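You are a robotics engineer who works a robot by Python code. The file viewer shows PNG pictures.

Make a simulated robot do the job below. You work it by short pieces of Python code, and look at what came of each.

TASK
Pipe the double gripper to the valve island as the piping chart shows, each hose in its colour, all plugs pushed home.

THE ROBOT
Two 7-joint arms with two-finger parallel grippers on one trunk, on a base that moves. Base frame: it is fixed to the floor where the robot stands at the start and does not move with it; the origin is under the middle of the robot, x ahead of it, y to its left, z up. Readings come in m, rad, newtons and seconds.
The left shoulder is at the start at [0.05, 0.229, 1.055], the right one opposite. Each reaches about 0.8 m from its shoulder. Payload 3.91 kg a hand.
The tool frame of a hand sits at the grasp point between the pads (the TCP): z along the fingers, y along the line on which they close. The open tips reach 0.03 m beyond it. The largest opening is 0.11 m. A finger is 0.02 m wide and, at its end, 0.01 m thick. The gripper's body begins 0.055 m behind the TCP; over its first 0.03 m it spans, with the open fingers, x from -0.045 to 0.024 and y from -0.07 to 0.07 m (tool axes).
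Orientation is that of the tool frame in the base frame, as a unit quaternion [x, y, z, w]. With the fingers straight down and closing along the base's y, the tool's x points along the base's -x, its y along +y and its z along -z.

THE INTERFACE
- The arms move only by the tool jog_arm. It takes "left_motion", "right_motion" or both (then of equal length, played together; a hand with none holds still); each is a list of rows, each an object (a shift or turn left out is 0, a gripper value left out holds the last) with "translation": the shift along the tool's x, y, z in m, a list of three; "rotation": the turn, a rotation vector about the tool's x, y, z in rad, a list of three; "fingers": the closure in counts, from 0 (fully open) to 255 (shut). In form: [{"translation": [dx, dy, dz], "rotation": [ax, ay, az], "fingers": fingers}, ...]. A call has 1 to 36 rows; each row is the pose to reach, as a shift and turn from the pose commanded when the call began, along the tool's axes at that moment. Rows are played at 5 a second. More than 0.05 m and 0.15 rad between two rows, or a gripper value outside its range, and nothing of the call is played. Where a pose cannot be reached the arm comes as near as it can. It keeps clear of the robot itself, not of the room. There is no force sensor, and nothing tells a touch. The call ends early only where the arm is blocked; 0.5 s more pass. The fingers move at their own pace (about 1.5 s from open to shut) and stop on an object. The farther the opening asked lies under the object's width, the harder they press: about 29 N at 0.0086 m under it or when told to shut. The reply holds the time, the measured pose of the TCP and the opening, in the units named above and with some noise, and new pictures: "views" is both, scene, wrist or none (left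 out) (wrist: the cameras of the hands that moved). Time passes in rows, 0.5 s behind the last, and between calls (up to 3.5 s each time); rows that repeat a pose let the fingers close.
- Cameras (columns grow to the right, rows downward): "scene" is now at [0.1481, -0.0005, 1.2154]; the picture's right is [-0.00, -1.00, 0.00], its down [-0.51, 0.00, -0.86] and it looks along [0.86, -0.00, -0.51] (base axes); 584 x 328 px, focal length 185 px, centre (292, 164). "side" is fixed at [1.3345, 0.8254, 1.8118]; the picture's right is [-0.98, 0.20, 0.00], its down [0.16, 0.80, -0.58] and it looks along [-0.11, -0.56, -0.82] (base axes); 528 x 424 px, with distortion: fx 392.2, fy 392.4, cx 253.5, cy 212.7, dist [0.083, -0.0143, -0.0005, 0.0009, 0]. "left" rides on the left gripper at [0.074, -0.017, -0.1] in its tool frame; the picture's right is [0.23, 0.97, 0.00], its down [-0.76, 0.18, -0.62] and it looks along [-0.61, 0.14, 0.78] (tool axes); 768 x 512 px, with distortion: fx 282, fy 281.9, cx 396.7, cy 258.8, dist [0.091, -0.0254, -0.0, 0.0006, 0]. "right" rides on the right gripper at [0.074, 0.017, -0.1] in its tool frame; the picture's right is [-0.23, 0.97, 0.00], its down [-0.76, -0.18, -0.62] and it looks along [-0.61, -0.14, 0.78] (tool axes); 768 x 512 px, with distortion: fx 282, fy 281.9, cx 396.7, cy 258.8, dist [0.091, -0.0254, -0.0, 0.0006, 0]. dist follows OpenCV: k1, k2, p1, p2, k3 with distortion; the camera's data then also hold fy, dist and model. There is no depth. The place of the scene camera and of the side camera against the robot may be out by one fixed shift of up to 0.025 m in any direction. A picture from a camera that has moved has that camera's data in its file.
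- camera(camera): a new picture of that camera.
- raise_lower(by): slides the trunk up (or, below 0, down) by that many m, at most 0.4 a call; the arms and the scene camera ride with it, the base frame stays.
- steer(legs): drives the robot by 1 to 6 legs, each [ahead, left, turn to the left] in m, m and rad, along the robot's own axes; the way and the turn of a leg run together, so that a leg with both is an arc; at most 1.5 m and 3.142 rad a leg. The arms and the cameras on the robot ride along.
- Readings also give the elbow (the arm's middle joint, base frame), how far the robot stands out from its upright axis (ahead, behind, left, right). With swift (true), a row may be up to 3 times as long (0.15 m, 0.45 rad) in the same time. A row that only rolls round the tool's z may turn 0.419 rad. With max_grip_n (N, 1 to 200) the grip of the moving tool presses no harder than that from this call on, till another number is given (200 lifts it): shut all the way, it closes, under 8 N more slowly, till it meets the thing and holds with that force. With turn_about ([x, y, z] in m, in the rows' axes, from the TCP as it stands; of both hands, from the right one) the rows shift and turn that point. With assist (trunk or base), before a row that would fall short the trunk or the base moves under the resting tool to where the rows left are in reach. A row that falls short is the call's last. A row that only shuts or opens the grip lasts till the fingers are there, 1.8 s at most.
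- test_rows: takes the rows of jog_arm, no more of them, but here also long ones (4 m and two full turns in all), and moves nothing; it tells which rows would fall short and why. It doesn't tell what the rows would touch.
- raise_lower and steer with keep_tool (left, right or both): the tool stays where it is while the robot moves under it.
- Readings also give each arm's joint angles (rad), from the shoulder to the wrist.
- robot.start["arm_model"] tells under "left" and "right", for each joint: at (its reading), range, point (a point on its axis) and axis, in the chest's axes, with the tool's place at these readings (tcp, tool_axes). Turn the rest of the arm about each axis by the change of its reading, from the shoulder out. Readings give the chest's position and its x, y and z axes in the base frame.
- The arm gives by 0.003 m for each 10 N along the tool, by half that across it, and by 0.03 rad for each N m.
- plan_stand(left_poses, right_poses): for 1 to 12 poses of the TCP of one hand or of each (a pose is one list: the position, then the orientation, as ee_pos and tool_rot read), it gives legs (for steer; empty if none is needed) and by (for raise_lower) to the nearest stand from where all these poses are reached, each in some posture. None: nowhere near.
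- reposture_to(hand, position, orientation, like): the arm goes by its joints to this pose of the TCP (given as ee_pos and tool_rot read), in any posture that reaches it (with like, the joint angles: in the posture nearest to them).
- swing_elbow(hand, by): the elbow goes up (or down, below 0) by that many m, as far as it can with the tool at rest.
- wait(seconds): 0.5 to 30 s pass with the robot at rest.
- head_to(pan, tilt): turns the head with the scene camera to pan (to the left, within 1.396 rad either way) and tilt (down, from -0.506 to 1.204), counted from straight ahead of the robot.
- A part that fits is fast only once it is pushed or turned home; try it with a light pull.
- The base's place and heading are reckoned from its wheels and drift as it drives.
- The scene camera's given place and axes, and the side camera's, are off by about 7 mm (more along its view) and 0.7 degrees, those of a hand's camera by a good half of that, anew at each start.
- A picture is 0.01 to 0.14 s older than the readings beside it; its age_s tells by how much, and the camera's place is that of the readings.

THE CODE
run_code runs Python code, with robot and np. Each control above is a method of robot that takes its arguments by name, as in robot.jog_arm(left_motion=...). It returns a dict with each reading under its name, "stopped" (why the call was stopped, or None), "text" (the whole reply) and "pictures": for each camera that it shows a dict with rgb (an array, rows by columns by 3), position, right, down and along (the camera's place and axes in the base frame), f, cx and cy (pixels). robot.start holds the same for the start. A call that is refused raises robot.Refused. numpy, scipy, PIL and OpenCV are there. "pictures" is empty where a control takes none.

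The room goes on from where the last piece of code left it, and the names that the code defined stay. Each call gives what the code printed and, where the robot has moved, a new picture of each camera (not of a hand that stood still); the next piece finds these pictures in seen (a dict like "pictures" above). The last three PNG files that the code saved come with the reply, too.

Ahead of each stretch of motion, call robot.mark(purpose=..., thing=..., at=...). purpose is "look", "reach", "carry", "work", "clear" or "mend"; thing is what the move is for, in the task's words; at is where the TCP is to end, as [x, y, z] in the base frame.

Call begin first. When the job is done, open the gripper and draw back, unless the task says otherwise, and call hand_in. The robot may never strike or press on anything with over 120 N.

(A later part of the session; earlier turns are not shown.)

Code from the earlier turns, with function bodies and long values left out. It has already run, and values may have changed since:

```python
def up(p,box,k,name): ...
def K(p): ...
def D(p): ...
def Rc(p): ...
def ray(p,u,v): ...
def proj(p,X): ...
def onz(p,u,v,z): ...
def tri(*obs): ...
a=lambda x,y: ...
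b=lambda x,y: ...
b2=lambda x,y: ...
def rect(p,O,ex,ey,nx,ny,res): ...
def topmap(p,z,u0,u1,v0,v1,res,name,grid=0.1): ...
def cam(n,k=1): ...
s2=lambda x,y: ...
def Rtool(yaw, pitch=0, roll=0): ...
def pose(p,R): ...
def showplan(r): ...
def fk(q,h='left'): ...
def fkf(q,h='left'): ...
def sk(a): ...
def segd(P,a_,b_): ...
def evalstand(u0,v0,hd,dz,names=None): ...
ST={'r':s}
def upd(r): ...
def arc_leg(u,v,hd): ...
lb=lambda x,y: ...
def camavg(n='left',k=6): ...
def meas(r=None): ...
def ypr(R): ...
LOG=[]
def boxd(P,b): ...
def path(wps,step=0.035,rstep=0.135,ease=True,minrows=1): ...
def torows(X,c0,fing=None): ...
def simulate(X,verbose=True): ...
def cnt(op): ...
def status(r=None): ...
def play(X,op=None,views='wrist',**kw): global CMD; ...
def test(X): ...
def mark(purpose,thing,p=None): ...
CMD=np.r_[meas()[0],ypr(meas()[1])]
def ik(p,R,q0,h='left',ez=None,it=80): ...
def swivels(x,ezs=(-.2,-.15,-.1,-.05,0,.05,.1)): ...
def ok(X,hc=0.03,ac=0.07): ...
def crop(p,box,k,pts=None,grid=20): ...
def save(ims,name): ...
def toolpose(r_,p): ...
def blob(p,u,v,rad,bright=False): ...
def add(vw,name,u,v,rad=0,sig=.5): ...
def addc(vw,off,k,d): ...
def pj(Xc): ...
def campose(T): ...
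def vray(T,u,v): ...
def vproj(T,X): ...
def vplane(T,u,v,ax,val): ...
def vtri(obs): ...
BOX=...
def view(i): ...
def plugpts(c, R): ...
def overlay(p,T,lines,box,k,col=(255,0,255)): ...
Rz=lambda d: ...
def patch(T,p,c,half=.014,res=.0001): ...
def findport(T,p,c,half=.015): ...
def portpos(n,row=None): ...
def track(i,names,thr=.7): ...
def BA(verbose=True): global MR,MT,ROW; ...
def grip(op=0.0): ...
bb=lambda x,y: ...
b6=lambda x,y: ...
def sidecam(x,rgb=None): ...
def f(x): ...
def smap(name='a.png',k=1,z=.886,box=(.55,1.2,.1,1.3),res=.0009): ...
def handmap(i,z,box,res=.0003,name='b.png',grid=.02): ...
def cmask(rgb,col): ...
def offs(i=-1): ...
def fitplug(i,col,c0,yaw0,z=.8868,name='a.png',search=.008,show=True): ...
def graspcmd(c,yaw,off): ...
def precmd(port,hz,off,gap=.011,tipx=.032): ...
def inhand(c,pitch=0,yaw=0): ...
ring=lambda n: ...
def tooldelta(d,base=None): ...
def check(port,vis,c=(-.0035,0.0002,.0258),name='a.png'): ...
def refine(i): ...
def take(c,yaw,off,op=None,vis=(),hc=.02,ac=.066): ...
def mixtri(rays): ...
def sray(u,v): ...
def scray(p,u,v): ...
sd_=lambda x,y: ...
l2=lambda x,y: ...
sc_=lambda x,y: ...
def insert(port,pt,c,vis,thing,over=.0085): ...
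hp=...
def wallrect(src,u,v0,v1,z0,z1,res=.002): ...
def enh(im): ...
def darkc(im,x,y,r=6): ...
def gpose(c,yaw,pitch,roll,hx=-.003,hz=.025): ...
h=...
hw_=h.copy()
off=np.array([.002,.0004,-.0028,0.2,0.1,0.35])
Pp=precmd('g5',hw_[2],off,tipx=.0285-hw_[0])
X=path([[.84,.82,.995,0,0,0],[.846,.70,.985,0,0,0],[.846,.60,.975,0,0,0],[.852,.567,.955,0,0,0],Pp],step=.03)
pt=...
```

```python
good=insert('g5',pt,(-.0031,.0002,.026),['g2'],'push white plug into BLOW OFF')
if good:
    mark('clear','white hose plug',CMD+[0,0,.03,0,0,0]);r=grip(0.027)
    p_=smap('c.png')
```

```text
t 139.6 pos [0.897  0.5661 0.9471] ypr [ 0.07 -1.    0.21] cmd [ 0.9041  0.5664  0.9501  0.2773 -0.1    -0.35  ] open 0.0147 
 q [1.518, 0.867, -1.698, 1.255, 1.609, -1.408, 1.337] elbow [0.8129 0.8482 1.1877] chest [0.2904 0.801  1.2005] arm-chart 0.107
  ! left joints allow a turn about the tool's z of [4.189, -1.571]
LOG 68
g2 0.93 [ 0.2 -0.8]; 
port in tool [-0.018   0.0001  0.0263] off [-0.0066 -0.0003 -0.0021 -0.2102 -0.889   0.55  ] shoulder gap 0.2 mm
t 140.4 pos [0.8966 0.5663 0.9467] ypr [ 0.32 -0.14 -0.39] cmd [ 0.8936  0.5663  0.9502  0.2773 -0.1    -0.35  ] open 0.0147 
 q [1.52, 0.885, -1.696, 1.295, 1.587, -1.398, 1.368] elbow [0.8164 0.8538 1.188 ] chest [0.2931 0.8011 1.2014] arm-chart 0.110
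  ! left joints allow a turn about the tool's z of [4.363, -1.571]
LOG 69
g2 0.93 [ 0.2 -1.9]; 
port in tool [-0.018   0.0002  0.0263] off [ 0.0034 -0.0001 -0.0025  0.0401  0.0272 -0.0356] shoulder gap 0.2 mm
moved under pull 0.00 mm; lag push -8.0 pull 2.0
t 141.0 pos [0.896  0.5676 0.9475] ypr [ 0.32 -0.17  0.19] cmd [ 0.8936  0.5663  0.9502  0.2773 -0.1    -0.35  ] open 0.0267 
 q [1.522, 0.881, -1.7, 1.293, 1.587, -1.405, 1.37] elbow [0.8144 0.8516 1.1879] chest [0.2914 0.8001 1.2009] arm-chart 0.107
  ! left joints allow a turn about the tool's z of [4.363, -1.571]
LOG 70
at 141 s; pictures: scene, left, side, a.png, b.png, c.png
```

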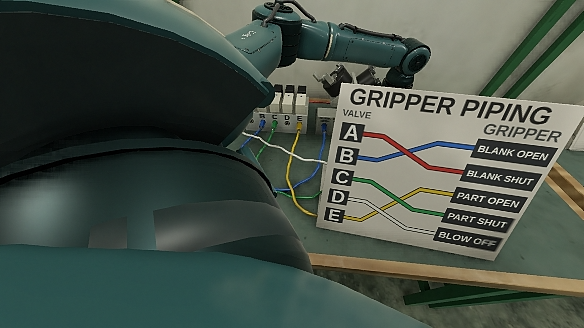

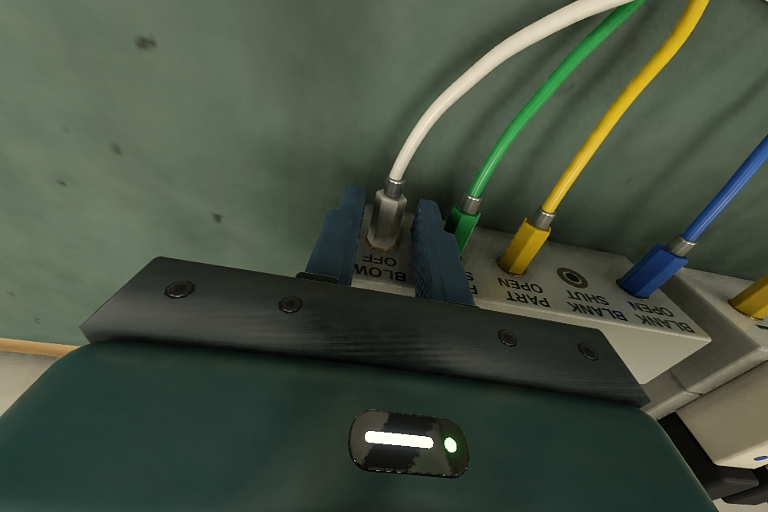

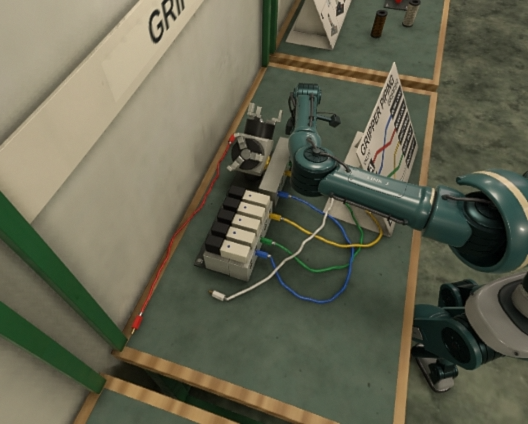

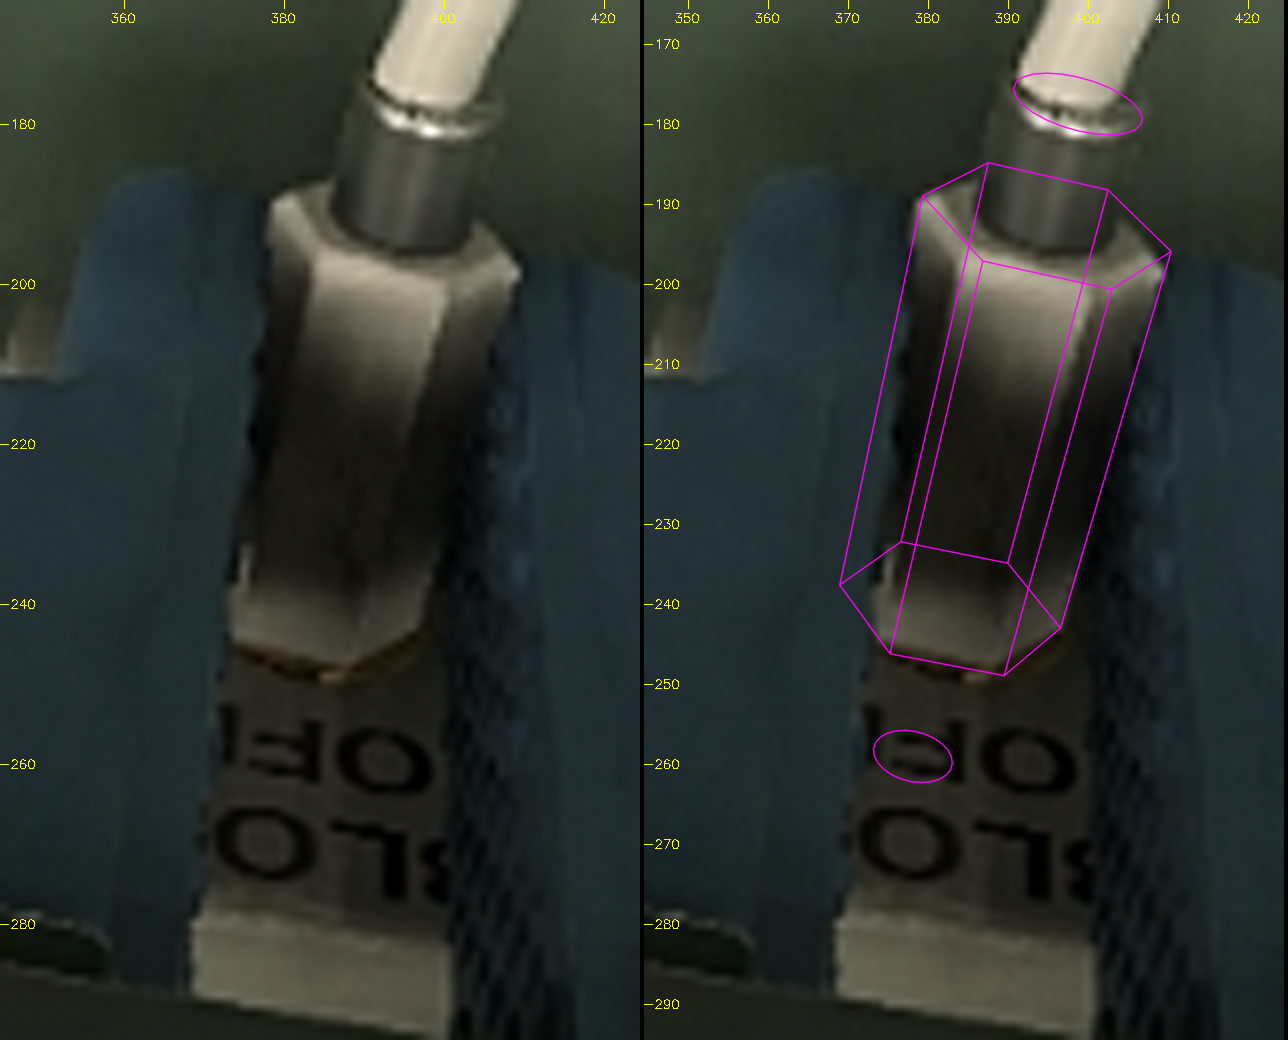

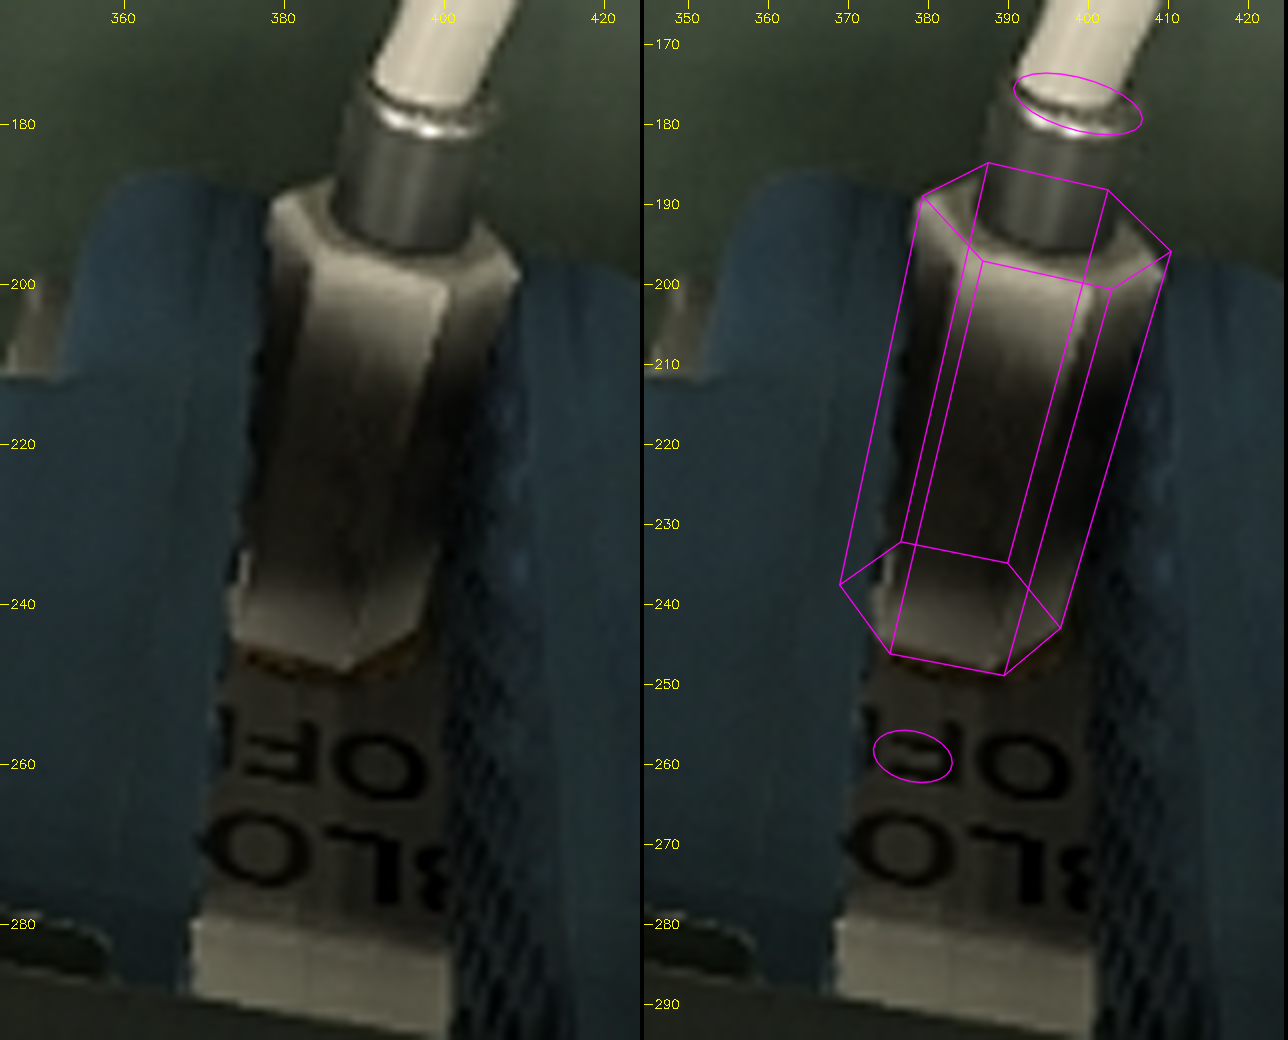

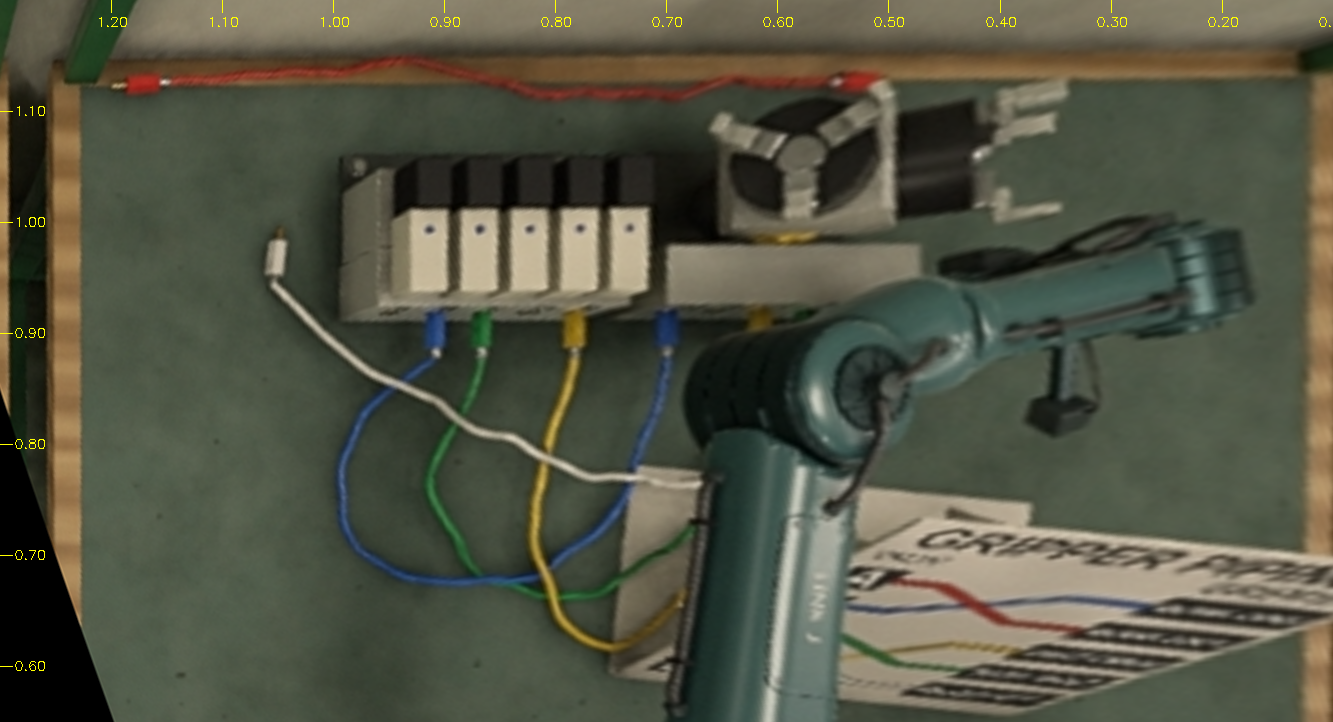

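```python
X=path([CMD+[-.008,0,.025,0,0,0],[.868,.68,.99,0,0,0],[.872,.93,.995,-3,0,0],[.915,1.045,.98,-6,0,0],[.962,1.053,.942,-8,0,0]],step=.04)
print([round(float(boxd(np.array([[sx,sy,.03] for sx in(-.01,.01) for sy in(-.024,.024)])@Rtool(*x[3:]).T+x[:3],([.912,.78,.8],[1.04,.993,.955]))),3) for x in X])
print(simulate(X,False)[:,4].round(3))
if ok(X):
    mark('reach','white hose plug',[.965,1.051,.912]);r=play(X,op=0.028)
    cw,yw=fitplug(len(LOG)-1,'white',(.968,1.051),-8);print(offs())
```

```text
[0.19, 0.161, 0.124, 0.087, 0.053, 0.034, 0.034, 0.033, 0.032, 0.031, 0.028, 0.021, 0.012, 0.031, 0.035, 0.035]
[0.161 0.135 0.102 0.073 0.057 0.054 0.055 0.056 0.057 0.057 0.056 0.054 0.048 0.034 0.016 0.01 ]
rows 16 ikerr 0.0000 arm-chart 0.110@0 hand-chart 0.044@5 fing-chart 0.124@3 island 0.010@15 block 0.071@0 dg 0.018@0 wall 0.145@15 post 0.162@15 sign 0.235@13 elbow z 1.19 q [ 1.67  1.99 -1.83  1.43  1.56 -1.39  0.26]
every row is in reach
t 144.7 pos [0.9624 1.0539 0.943 ] ypr [-7.7  -0.29  0.14] cmd [ 0.962  1.053  0.942 -8.     0.     0.   ] open 0.0278 
 q [1.602, 1.976, -1.801, 1.419, 1.588, -1.375, 0.258] elbow [0.685  1.1482 1.1921] chest [0.2921 0.801  1.2   ] arm-chart 0.279
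  ! left joints allow a turn about the tool's z of [3.142, -2.618]
LOG 71
white plug [0.9659 1.0512 0.8868] yaw -5.4 fit 0.44
[ 0.0006  0.0007  0.0002  0.2686 -0.2777  0.1437]
at 145 s; pictures: scene, left, side, a.png
```

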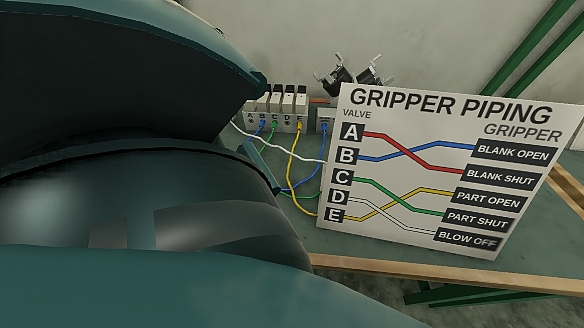

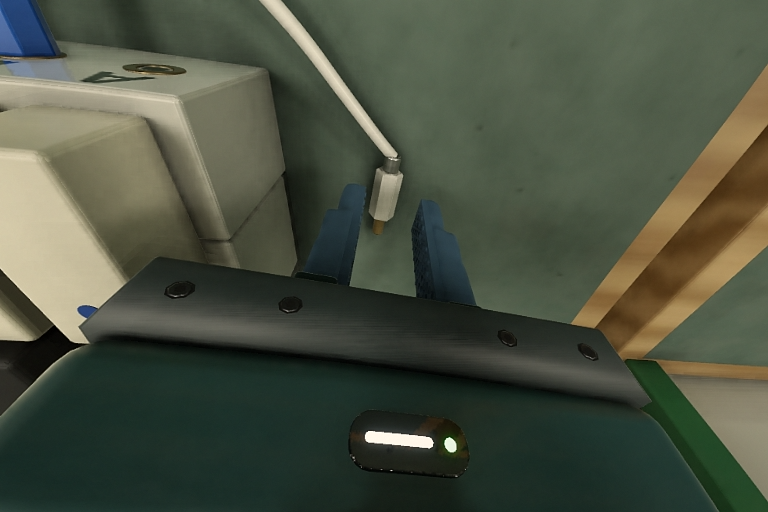

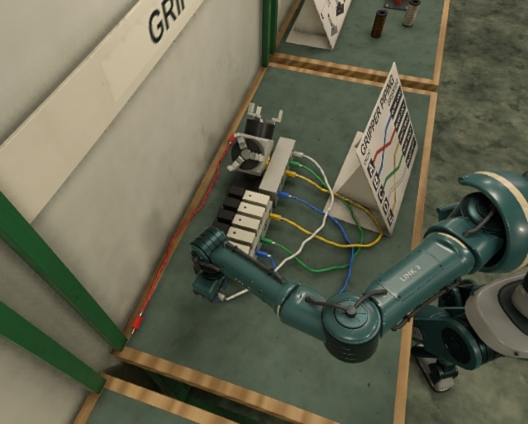

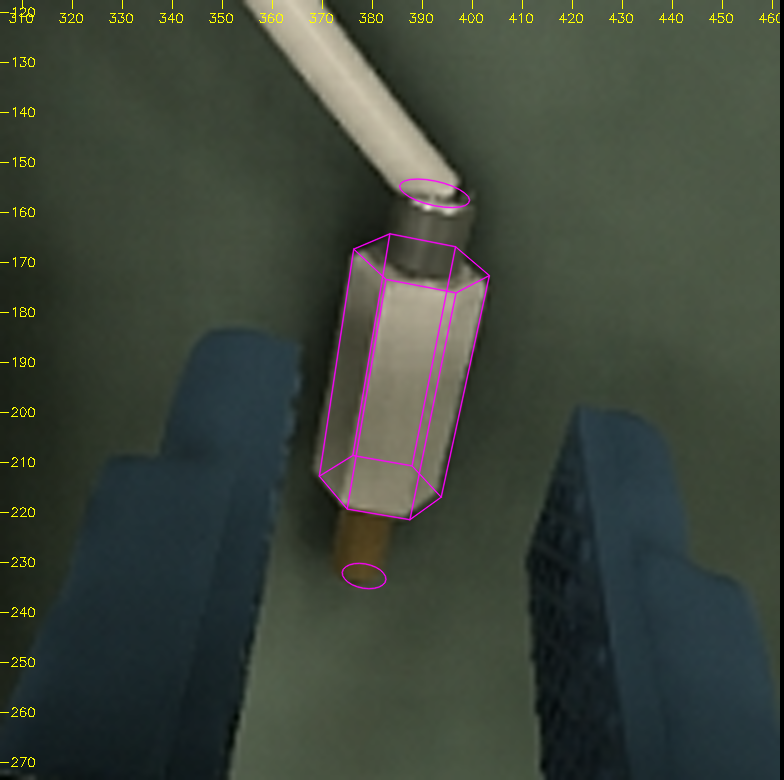

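```python
cw=np.array([.9656,1.0509,.8868])
h=take(cw,-6,offs(),op=0.026)
off=np.array([.0014,.0004,-.0012,0.,.1,0.25])
Pp=precmd('D',h[2],off,tipx=.0285-h[0]);print(Pp)
X=path([[.945,1.055,.945,-5,0,0],[.865,1.02,.975,0,0,0],[.84,.90,.98,0,0,0],[.84,.85,.968,0,0,0],[.853,.846,.952,0,0,0],Pp],step=.03)
if ok(X):
    mark('carry','white hose plug to port D',Pp);r=play(X)
    pt=check('D',['A','g2'],c=(h[0],0,h[2]))
    p_=smap('b.png')
```

```text
rows 2 ikerr 0.0000 arm-chart 0.279@0 hand-chart 0.332@0 fing-chart 0.422@0 island 0.000@1 block 0.237@1 dg 0.205@1 wall 0.146@0 post 0.163@0 sign 0.258@0 elbow z 1.19 q [ 1.61  1.96 -1.91  1.41  1.61 -1.27  0.29]
every row is in reach
t 145.6 pos [0.9632 1.0525 0.9121] ypr [-6.5   0.37  0.36] cmd [ 0.962   1.0505  0.9116 -6.2686  0.2777 -0.1437] open 0.0256 
 q [1.597, 1.951, -1.902, 1.405, 1.606, -1.264, 0.288] elbow [0.691  1.1439 1.1909] chest [0.2922 0.8009 1.2   ] arm-chart 0.279
  ! left joints allow a turn about the tool's z of [3.142, -2.618]
LOG 72
t 146.2 pos [0.9632 1.0519 0.9122] ypr [-6.14  0.26  0.32] cmd [ 0.962   1.0505  0.9116 -6.2686  0.2777 -0.1437] open 0.0149 
 q [1.597, 1.951, -1.902, 1.405, 1.606, -1.264, 0.295] elbow [0.691  1.1439 1.1909] chest [0.2922 0.8009 1.2   ] arm-chart 0.279
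  ! left joints allow a turn about the tool's z of [3.142, -2.618]
LOG 73
plug in hand [-0.0017 -0.0007  0.0254] pitch 0.267237405870137
[ 0.8701  0.8455  0.948   0.4773 -0.1    -0.25  ]
rows 13 ikerr 0.0000 arm-chart 0.156@10 hand-chart 0.085@10 fing-chart 0.192@10 island 0.010@12 block 0.064@12 dg 0.051@12 wall 0.152@0 post 0.167@0 sign 0.249@1 elbow z 1.20 q [ 1.53  1.77 -1.74  1.97  1.5  -1.37  1.16]
every row is in reach
t 149.3 pos [0.8705 0.8461 0.9462] ypr [ 0.54 -0.    0.  ] cmd [ 0.8701  0.8455  0.948   0.4773 -0.1    -0.25  ] open 0.0149 
 q [1.466, 1.773, -1.676, 1.969, 1.51, -1.374, 1.161] elbow [0.7326 1.1076 1.1967] chest [0.2917 0.8016 1.1943] arm-chart 0.175
  ! left joints allow a turn about the tool's z of [4.014, -1.745]
LOG 74
A 0.92 [-0.6  0.6]; g2 0.92 [-0.2  0.3]; 
port in tool [-0.0418 -0.0002  0.0254] off [ 0.0007  0.0006 -0.0012  0.0582  0.0893  0.2206] shoulder gap 25.5 mm
at 149 s; pictures: scene, left, side, a.png, b.png
```

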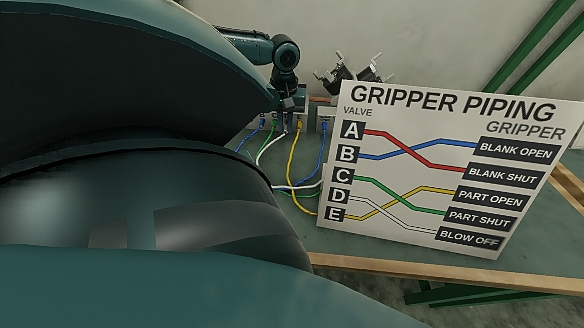

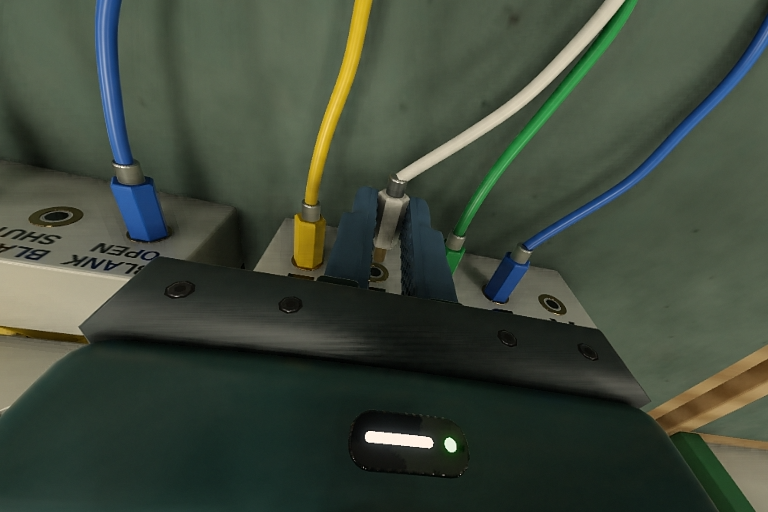

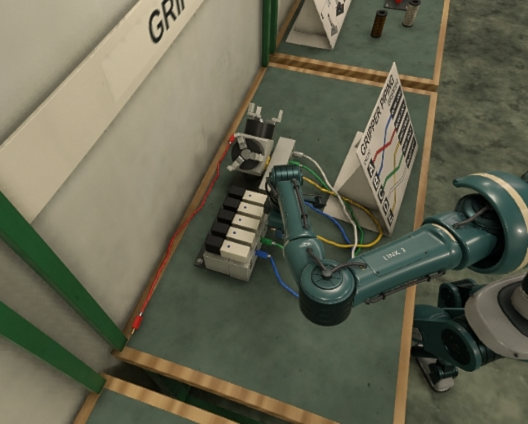

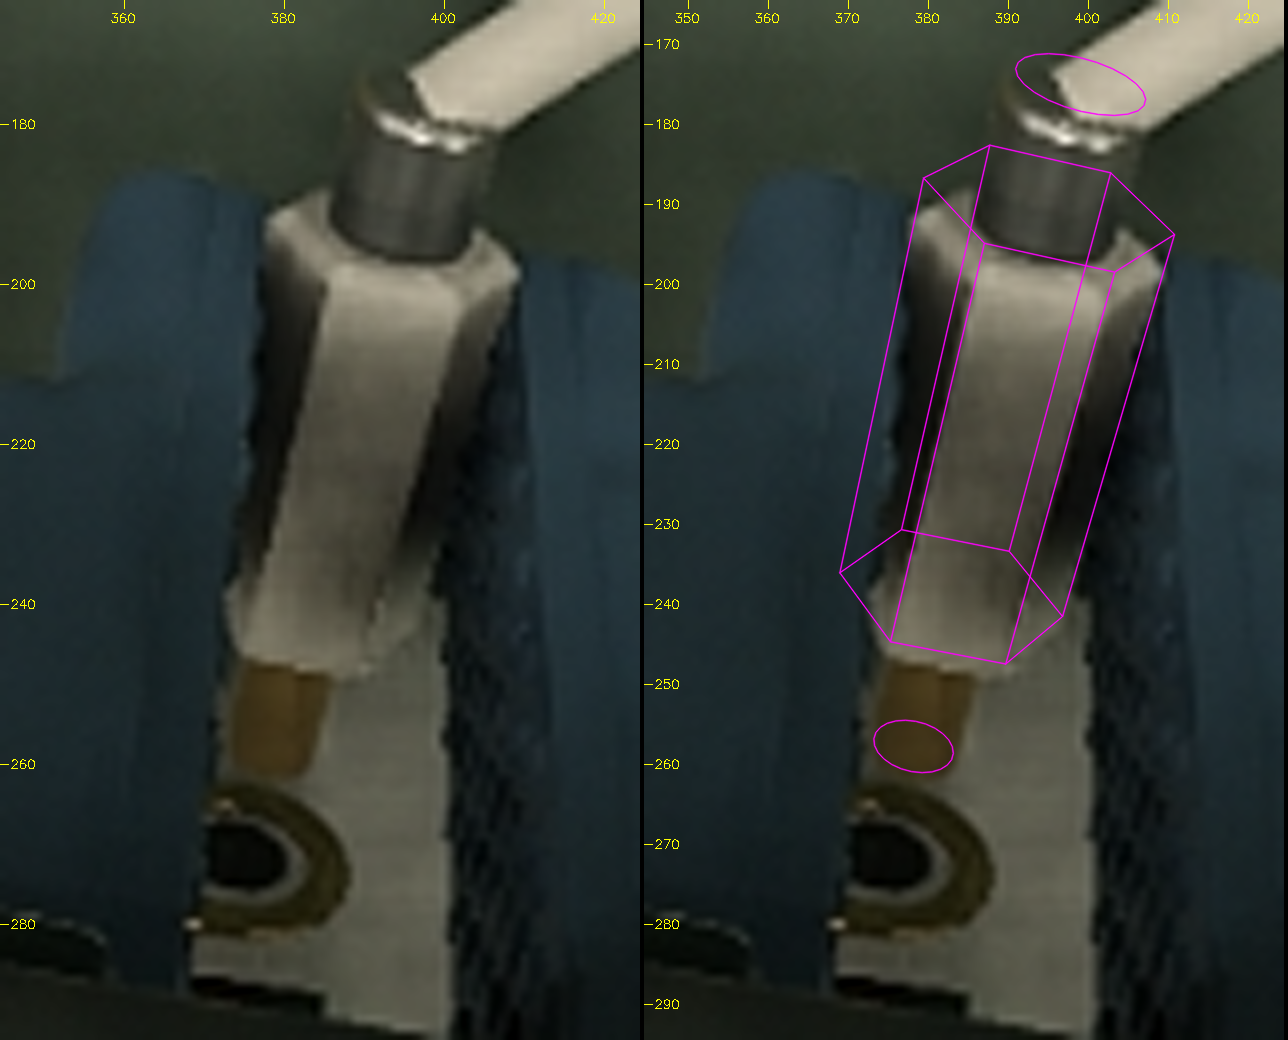

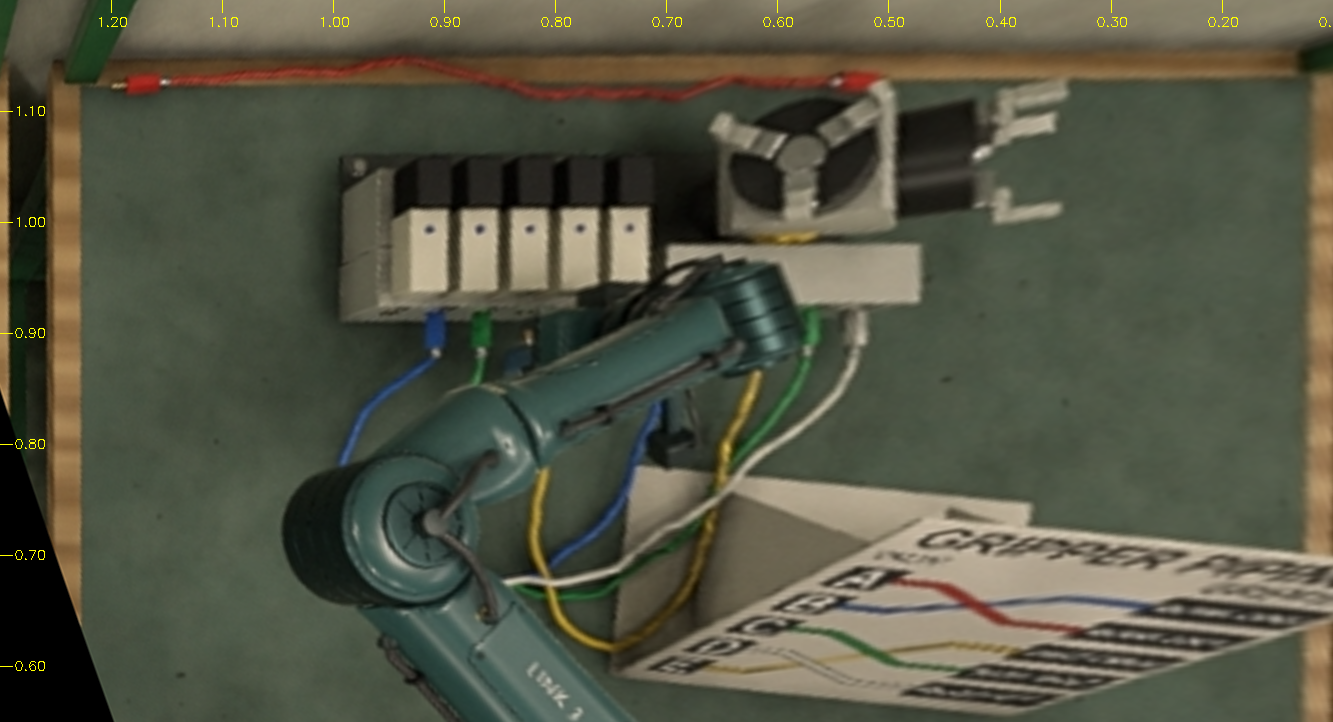

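```python
good=insert('D',pt,(-.0032,.0001,.0254),['A','g2'],'push white plug into port D')
print(good, CMD)
```

```text
t 151.0 pos [0.8942 0.8466 0.9483] ypr [ 0.32 -1.25  0.27] cmd [ 0.9023  0.8454  0.9479  0.4773 -0.1    -0.25  ] open 0.0149 
 q [1.461, 1.719, -1.665, 1.843, 1.55, -1.386, 1.08] elbow [0.7413 1.095  1.1972] chest [0.2893 0.8014 1.1951] arm-chart 0.196
  ! left joints allow a turn about the tool's z of [4.014, -1.92]
LOG 75
A 0.88 [ 1.6 -0.1]; g2 low 0.63

port in tool [-0.0183  0.0004  0.026 ] off [-0.0074  0.0002 -0.0001 -0.1877 -1.1429  0.519 ] shoulder gap 0.4 mm
t 151.7 pos [0.8937 0.8466 0.9478] ypr [ 0.54  0.03 -0.11] cmd [ 0.8918  0.8453  0.9479  0.4773 -0.1    -0.25  ] open 0.0149 
 q [1.457, 1.735, -1.66, 1.874, 1.527, -1.374, 1.103] elbow [0.7415 1.098  1.1969] chest [0.2926 0.8007 1.1953] arm-chart 0.193
  ! left joints allow a turn about the tool's z of [4.014, -1.745]
LOG 76
A 0.87 [ 1.  -0.8]; g2 low 0.64

port in tool [-0.0182  0.0004  0.026 ] off [ 0.0027  0.0003 -0.0005  0.0449  0.1059  0.2009] shoulder gap 0.3 mm
moved under pull -0.17 mm; lag push -8.2 pull 1.9
True [ 0.8918  0.8453  0.9479  0.4773 -0.1    -0.25  ]
at 152 s; pictures: scene, left, side, a.png, b.png
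```

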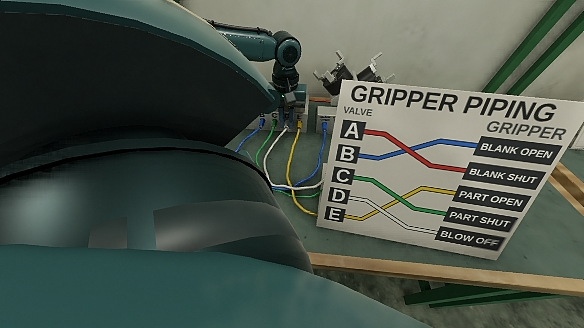

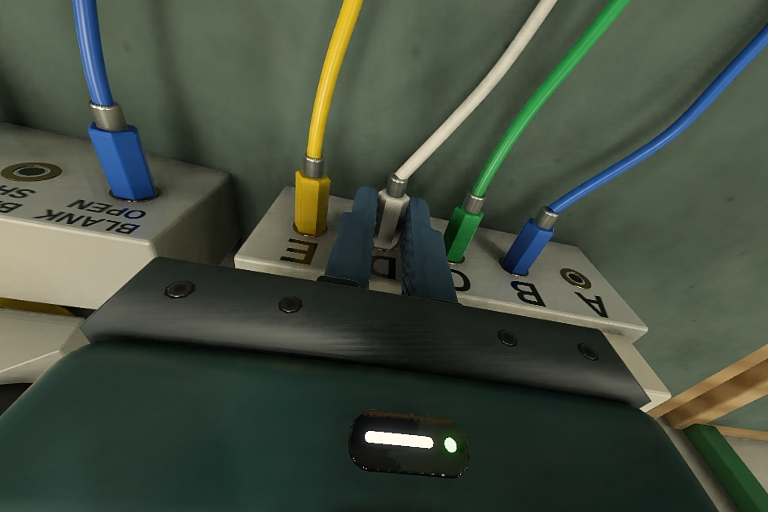

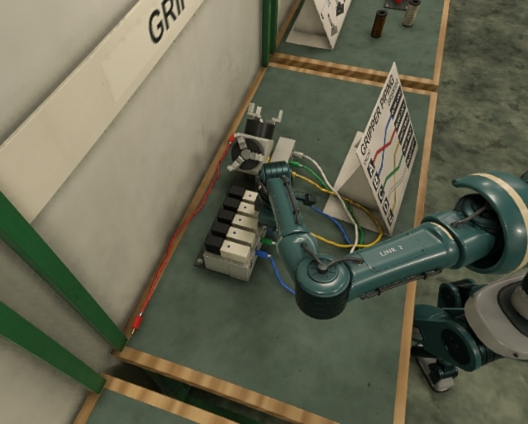

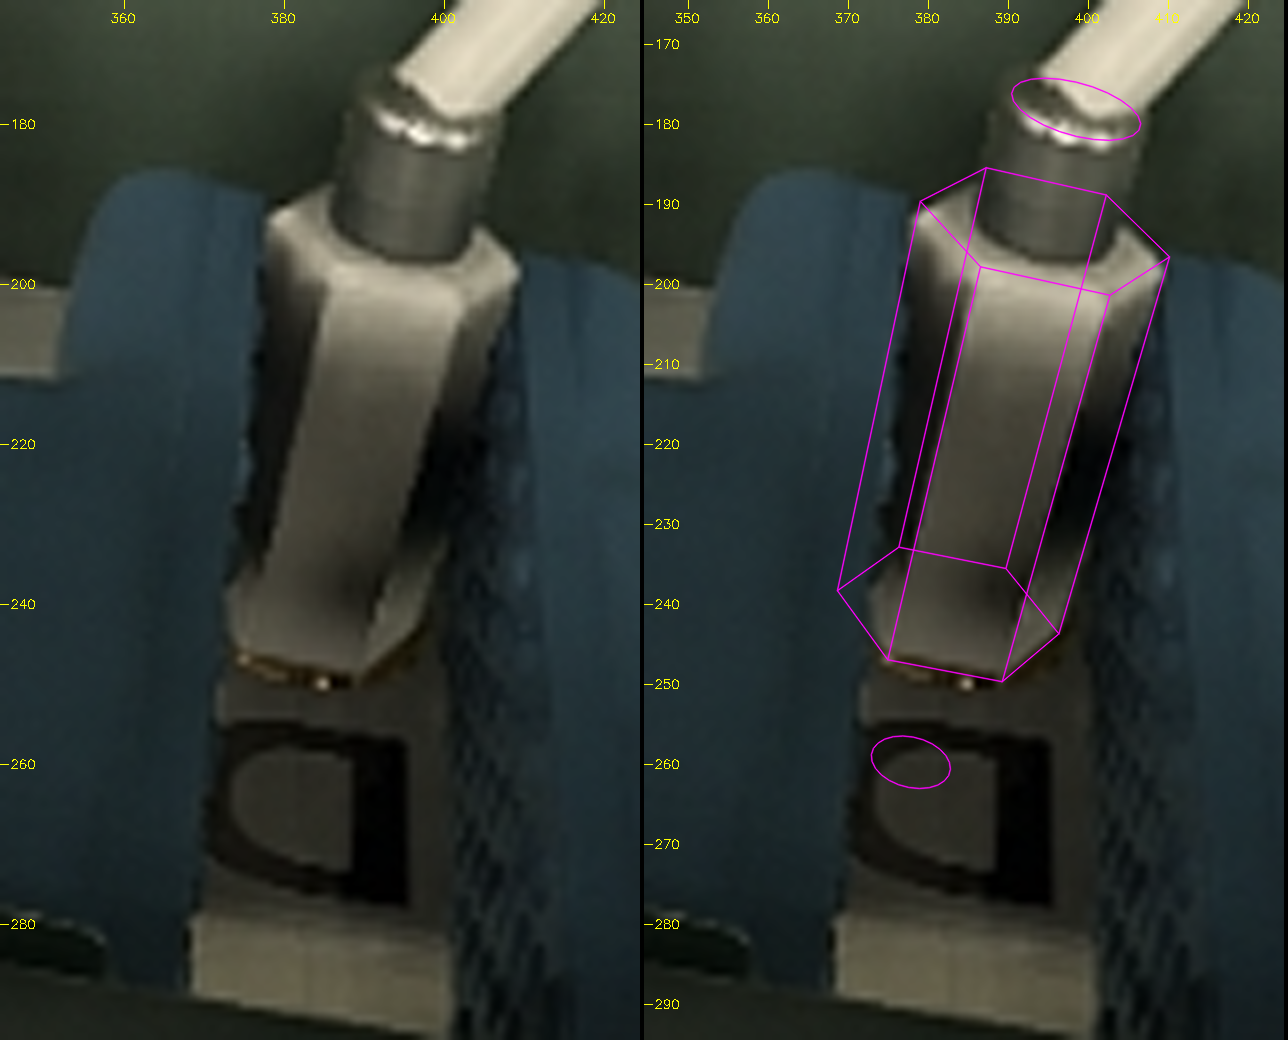

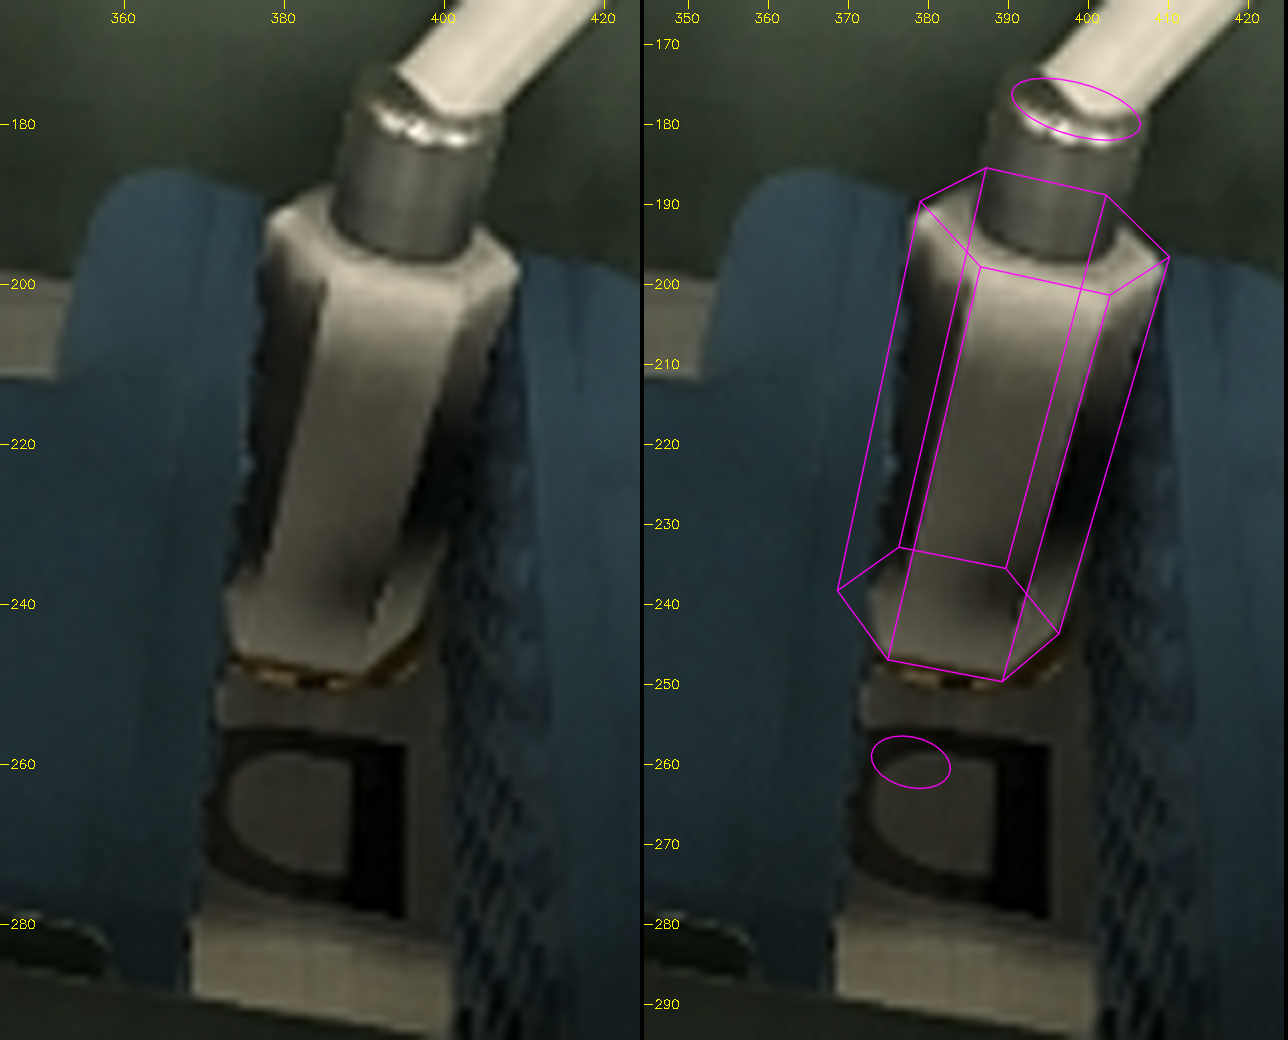

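```python
mark('clear','let go of the white plug',CMD)
grip(0.027)
print(BOX)
smap('a.png')
```

```text
t 152.3 pos [0.8939 0.8454 0.9468] ypr [ 0.54  0.14 -0.08] cmd [ 0.8918  0.8453  0.9479  0.4773 -0.1    -0.25  ] open 0.0269 
 q [1.456, 1.735, -1.66, 1.878, 1.525, -1.372, 1.107] elbow [0.7409 1.0979 1.1971] chest [0.292  0.8006 1.1954] arm-chart 0.191
  ! left joints allow a turn about the tool's z of [4.014, -1.745]
LOG 77
{'island': ([0.911, 0.78, 0.8], [1.04, 0.985, 0.993]), 'block': ([0.912, 0.538, 0.8], [0.961, 0.752, 0.955]), 'dg': ([0.951, 0.52, 0.97], [1.08, 0.78, 1.12]), 'wall': ([1.156, -1, 0], [2, 3, 3]), 'post': ([1.126, 1.211, 0], [1.2, 1.243, 3]), 'sign': ([1.11, 0, 1.28], [1.2, 1.3, 1.7])}
at 152 s; pictures: scene, left, side, a.png
```

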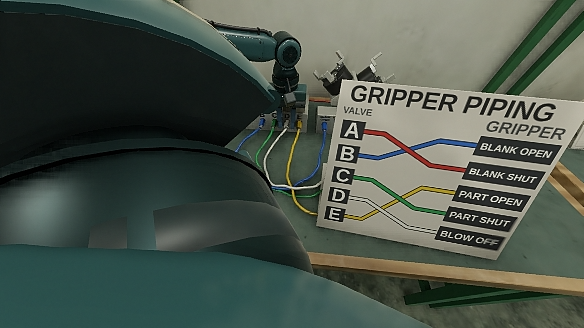

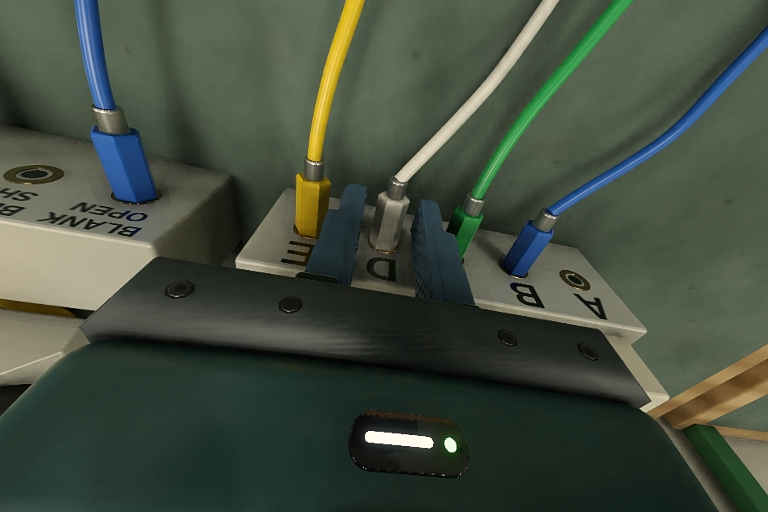

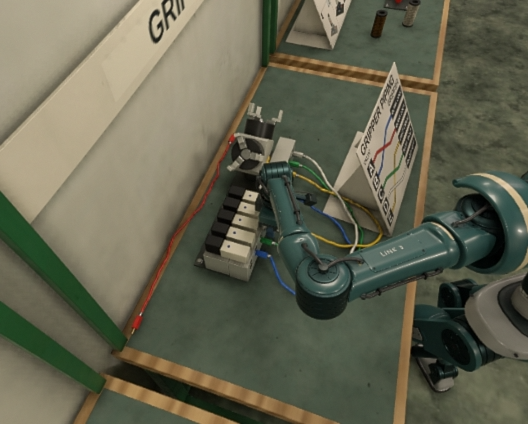

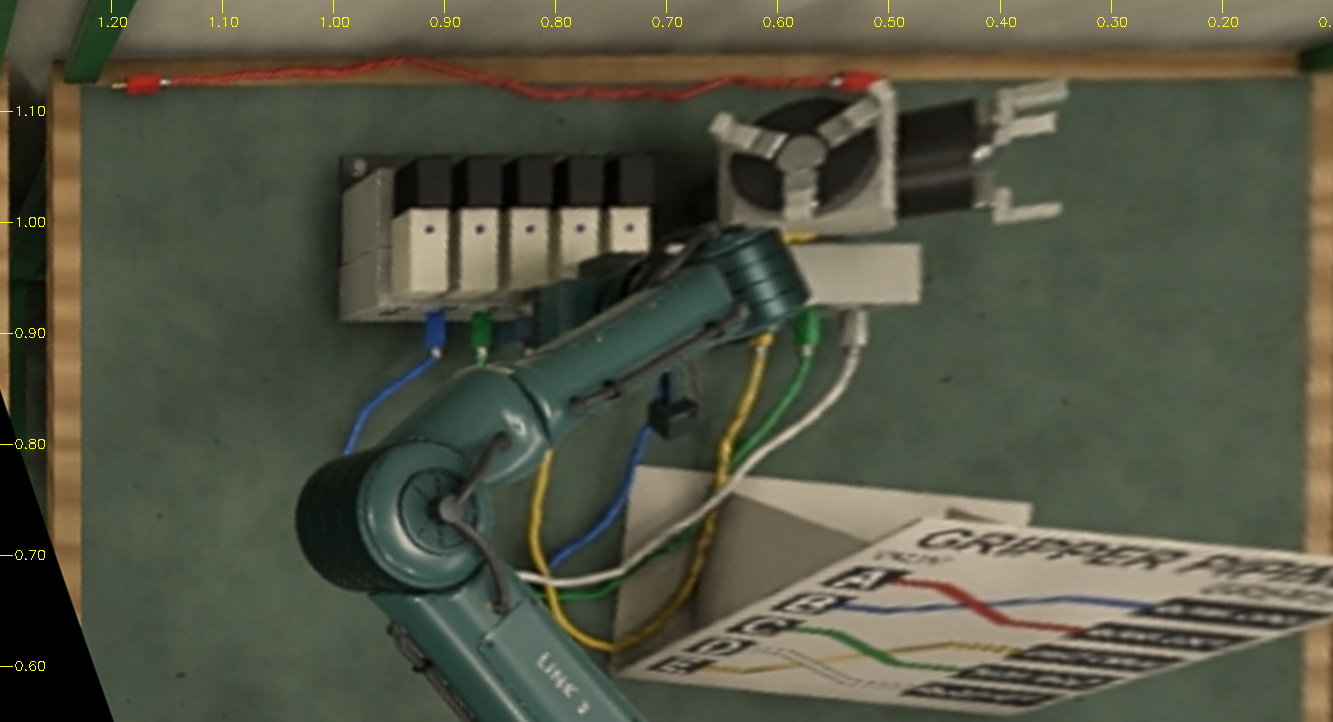

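```python
print(ST['r']['text'])
print(hp.min(0),hp.max(0),len(hp))
for p in (0,5,10,14,18,22):
    G=gpose([1.08,1.172,.8868],90,p,-1,hx=-.007,hz=.026)
    X=path([CMD+[-.008,0,.025,0,0,0],[.875,.90,1.0,5,0,0],[.90,1.04,1.02,35,p*.5,0],[1.02,1.13,1.0,80,p,0],G+[0,0,.04,0,0,0],G])
    print(p,G);test(X)
```

```text
t: 152.3
left_ee_pos: [1.1943, 0.2956, 0.9468]
left_tool_rot: [0.25, 0.968, -0.001, 0.001]
left_opening: 0.0269
left_joint angles: [1.456, 1.735, -1.66, 1.878, 1.525, -1.372, 1.107]
left_elbow: [1.1871, 0.5925, 1.1975]
right_ee_pos: [0.5004, 0.1636, 1.2532]
right_tool_rot: [0.669, 0.743, 0.0, 0.0]
right_opening: 0.1099
right_joint angles: [2.033, 0.77, -1.319, 1.813, -1.066, 2.016, -1.939]
right_elbow: [0.2476, 0.2493, 1.3051]
left joints allow a turn about the tool's z of: [4.014, -1.745]
trunk travel left (down, up): [-0.415, 0.088]
robot x, y, heading: [0.6467, 0.5544, -1.464]
stands out: [0.416, 0.295, 0.589, 0.498]
chest position: [0.6484, 0.553, 1.1954]
chest axes: [[0.1051, -0.9945, 0.0], [0.9945, 0.1051, -0.0001], [0.0001, 0.0, 1.0]]
head pan, tilt: [1.049, 0.85]
[-0.045 -0.063 -0.125] [ 0.095  0.063 -0.055] 57
0 [ 1.0795  1.165   0.9128 90.      0.     -1.    ]
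rows 18 ikerr 0.0448 arm-chart 0.186@0 hand-chart 0.104@0 fing-chart 0.218@1 island 0.028@0 block 0.076@0 dg 0.036@0 wall 0.015@15 post 0.017@15 sign 0.165@12 elbow z 1.16 q [ 1.2   1.42 -2.44  0.22  2.74 -1.26  1.14]
left hand would fall short: row 16, 17, 18 (row 16: the arm is stretched; short by 0.032 m and 0.052 rad; no clear posture reaches the last pose from here; it does with the base 0.071 m ahead and 0.071 to the left; it does with the tool turned by [-0.262, -0.454, 0.0] rad about the base axes; with assist the robot looks for a place from which the rows are in reach)
5 [ 1.0795  1.1628  0.9121 90.      5.     -1.    ]
rows 18 ikerr 0.0307 arm-chart 0.186@0 hand-chart 0.104@0 fing-chart 0.218@1 island 0.028@0 block 0.076@0 dg 0.036@0 wall 0.015@15 post 0.019@15 sign 0.164@12 elbow z 1.16 q [ 1.22  1.39 -2.51  0.21  2.74 -1.24  1.19]
left hand would fall short: row 16, 17, 18 (row 16: joint 4 at its end (1 is at the shoulder); short by 0.018 m and 0.035 rad; no clear posture reaches the last pose from here; it does with the base 0.071 m ahead and 0.071 to the left; it does with the tool turned by [-0.262, -0.454, -0.052] rad about the base axes; with assist the robot looks for a place from which the rows are in reach)
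10 [ 1.0795  1.1606  0.9112 90.     10.     -1.    ]
rows 18 ikerr 0.0167 arm-chart 0.186@0 hand-chart 0.104@0 fing-chart 0.218@1 island 0.028@0 block 0.076@0 dg 0.036@0 wall 0.015@15 post 0.023@15 sign 0.163@12 elbow z 1.13 q [ 1.03  1.31 -2.49  0.06  2.85 -1.29  1.21]
left hand would fall short: row 16, 17, 18 (row 16: the arm is stretched; short by 0.008 m and 0.017 rad; no clear posture reaches the last pose from here; it does with the base 0.071 m ahead and 0.071 to the left; it does with the tool turned by [-0.244, -0.454, -0.087] rad about the base axes; with assist the robot looks for a place from which the rows are in reach)
14 [ 1.0795  1.1589  0.9103 90.     14.     -1.    ]
rows 18 ikerr 0.0081 arm-chart 0.186@0 hand-chart 0.104@0 fing-chart 0.218@1 island 0.028@0 block 0.076@0 dg 0.036@0 wall 0.015@16 post 0.028@16 sign 0.164@12 elbow z 1.14 q [ 1.09  1.31 -2.29  0.1   2.52 -1.25  1.28]
left hand would fall short: row 17, 18 (row 17: the arm is stretched; short by 0.009 m and 0.0 rad; the last pose is in reach with the trunk moved by -0.05 m; with assist the robot looks for a place from which the rows are in reach)
18 [ 1.0795  1.1573  0.9094 90.     18.     -1.    ]
rows 18 ikerr 0.0030 arm-chart 0.186@0 hand-chart 0.104@0 fing-chart 0.218@1 island 0.028@0 block 0.076@0 dg 0.036@0 wall 0.015@16 post 0.033@16 sign 0.165@12 elbow z 1.14 q [ 1.04  1.31 -1.79  0.13  1.98 -1.25  1.35]
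every row is in reach
22 [ 1.0795  1.1558  0.9083 90.     22.     -1.    ]
rows 19 ikerr 0.0000 arm-chart 0.186@0 hand-chart 0.104@0 fing-chart 0.217@1 island 0.027@0 block 0.076@0 dg 0.036@0 wall 0.015@16 post 0.038@16 sign 0.166@13 elbow z 1.15 q [ 1.1   1.34 -1.83  0.24  1.87 -1.22  1.46]
every row is in reach
at 152 s; pictures: scene, side
```

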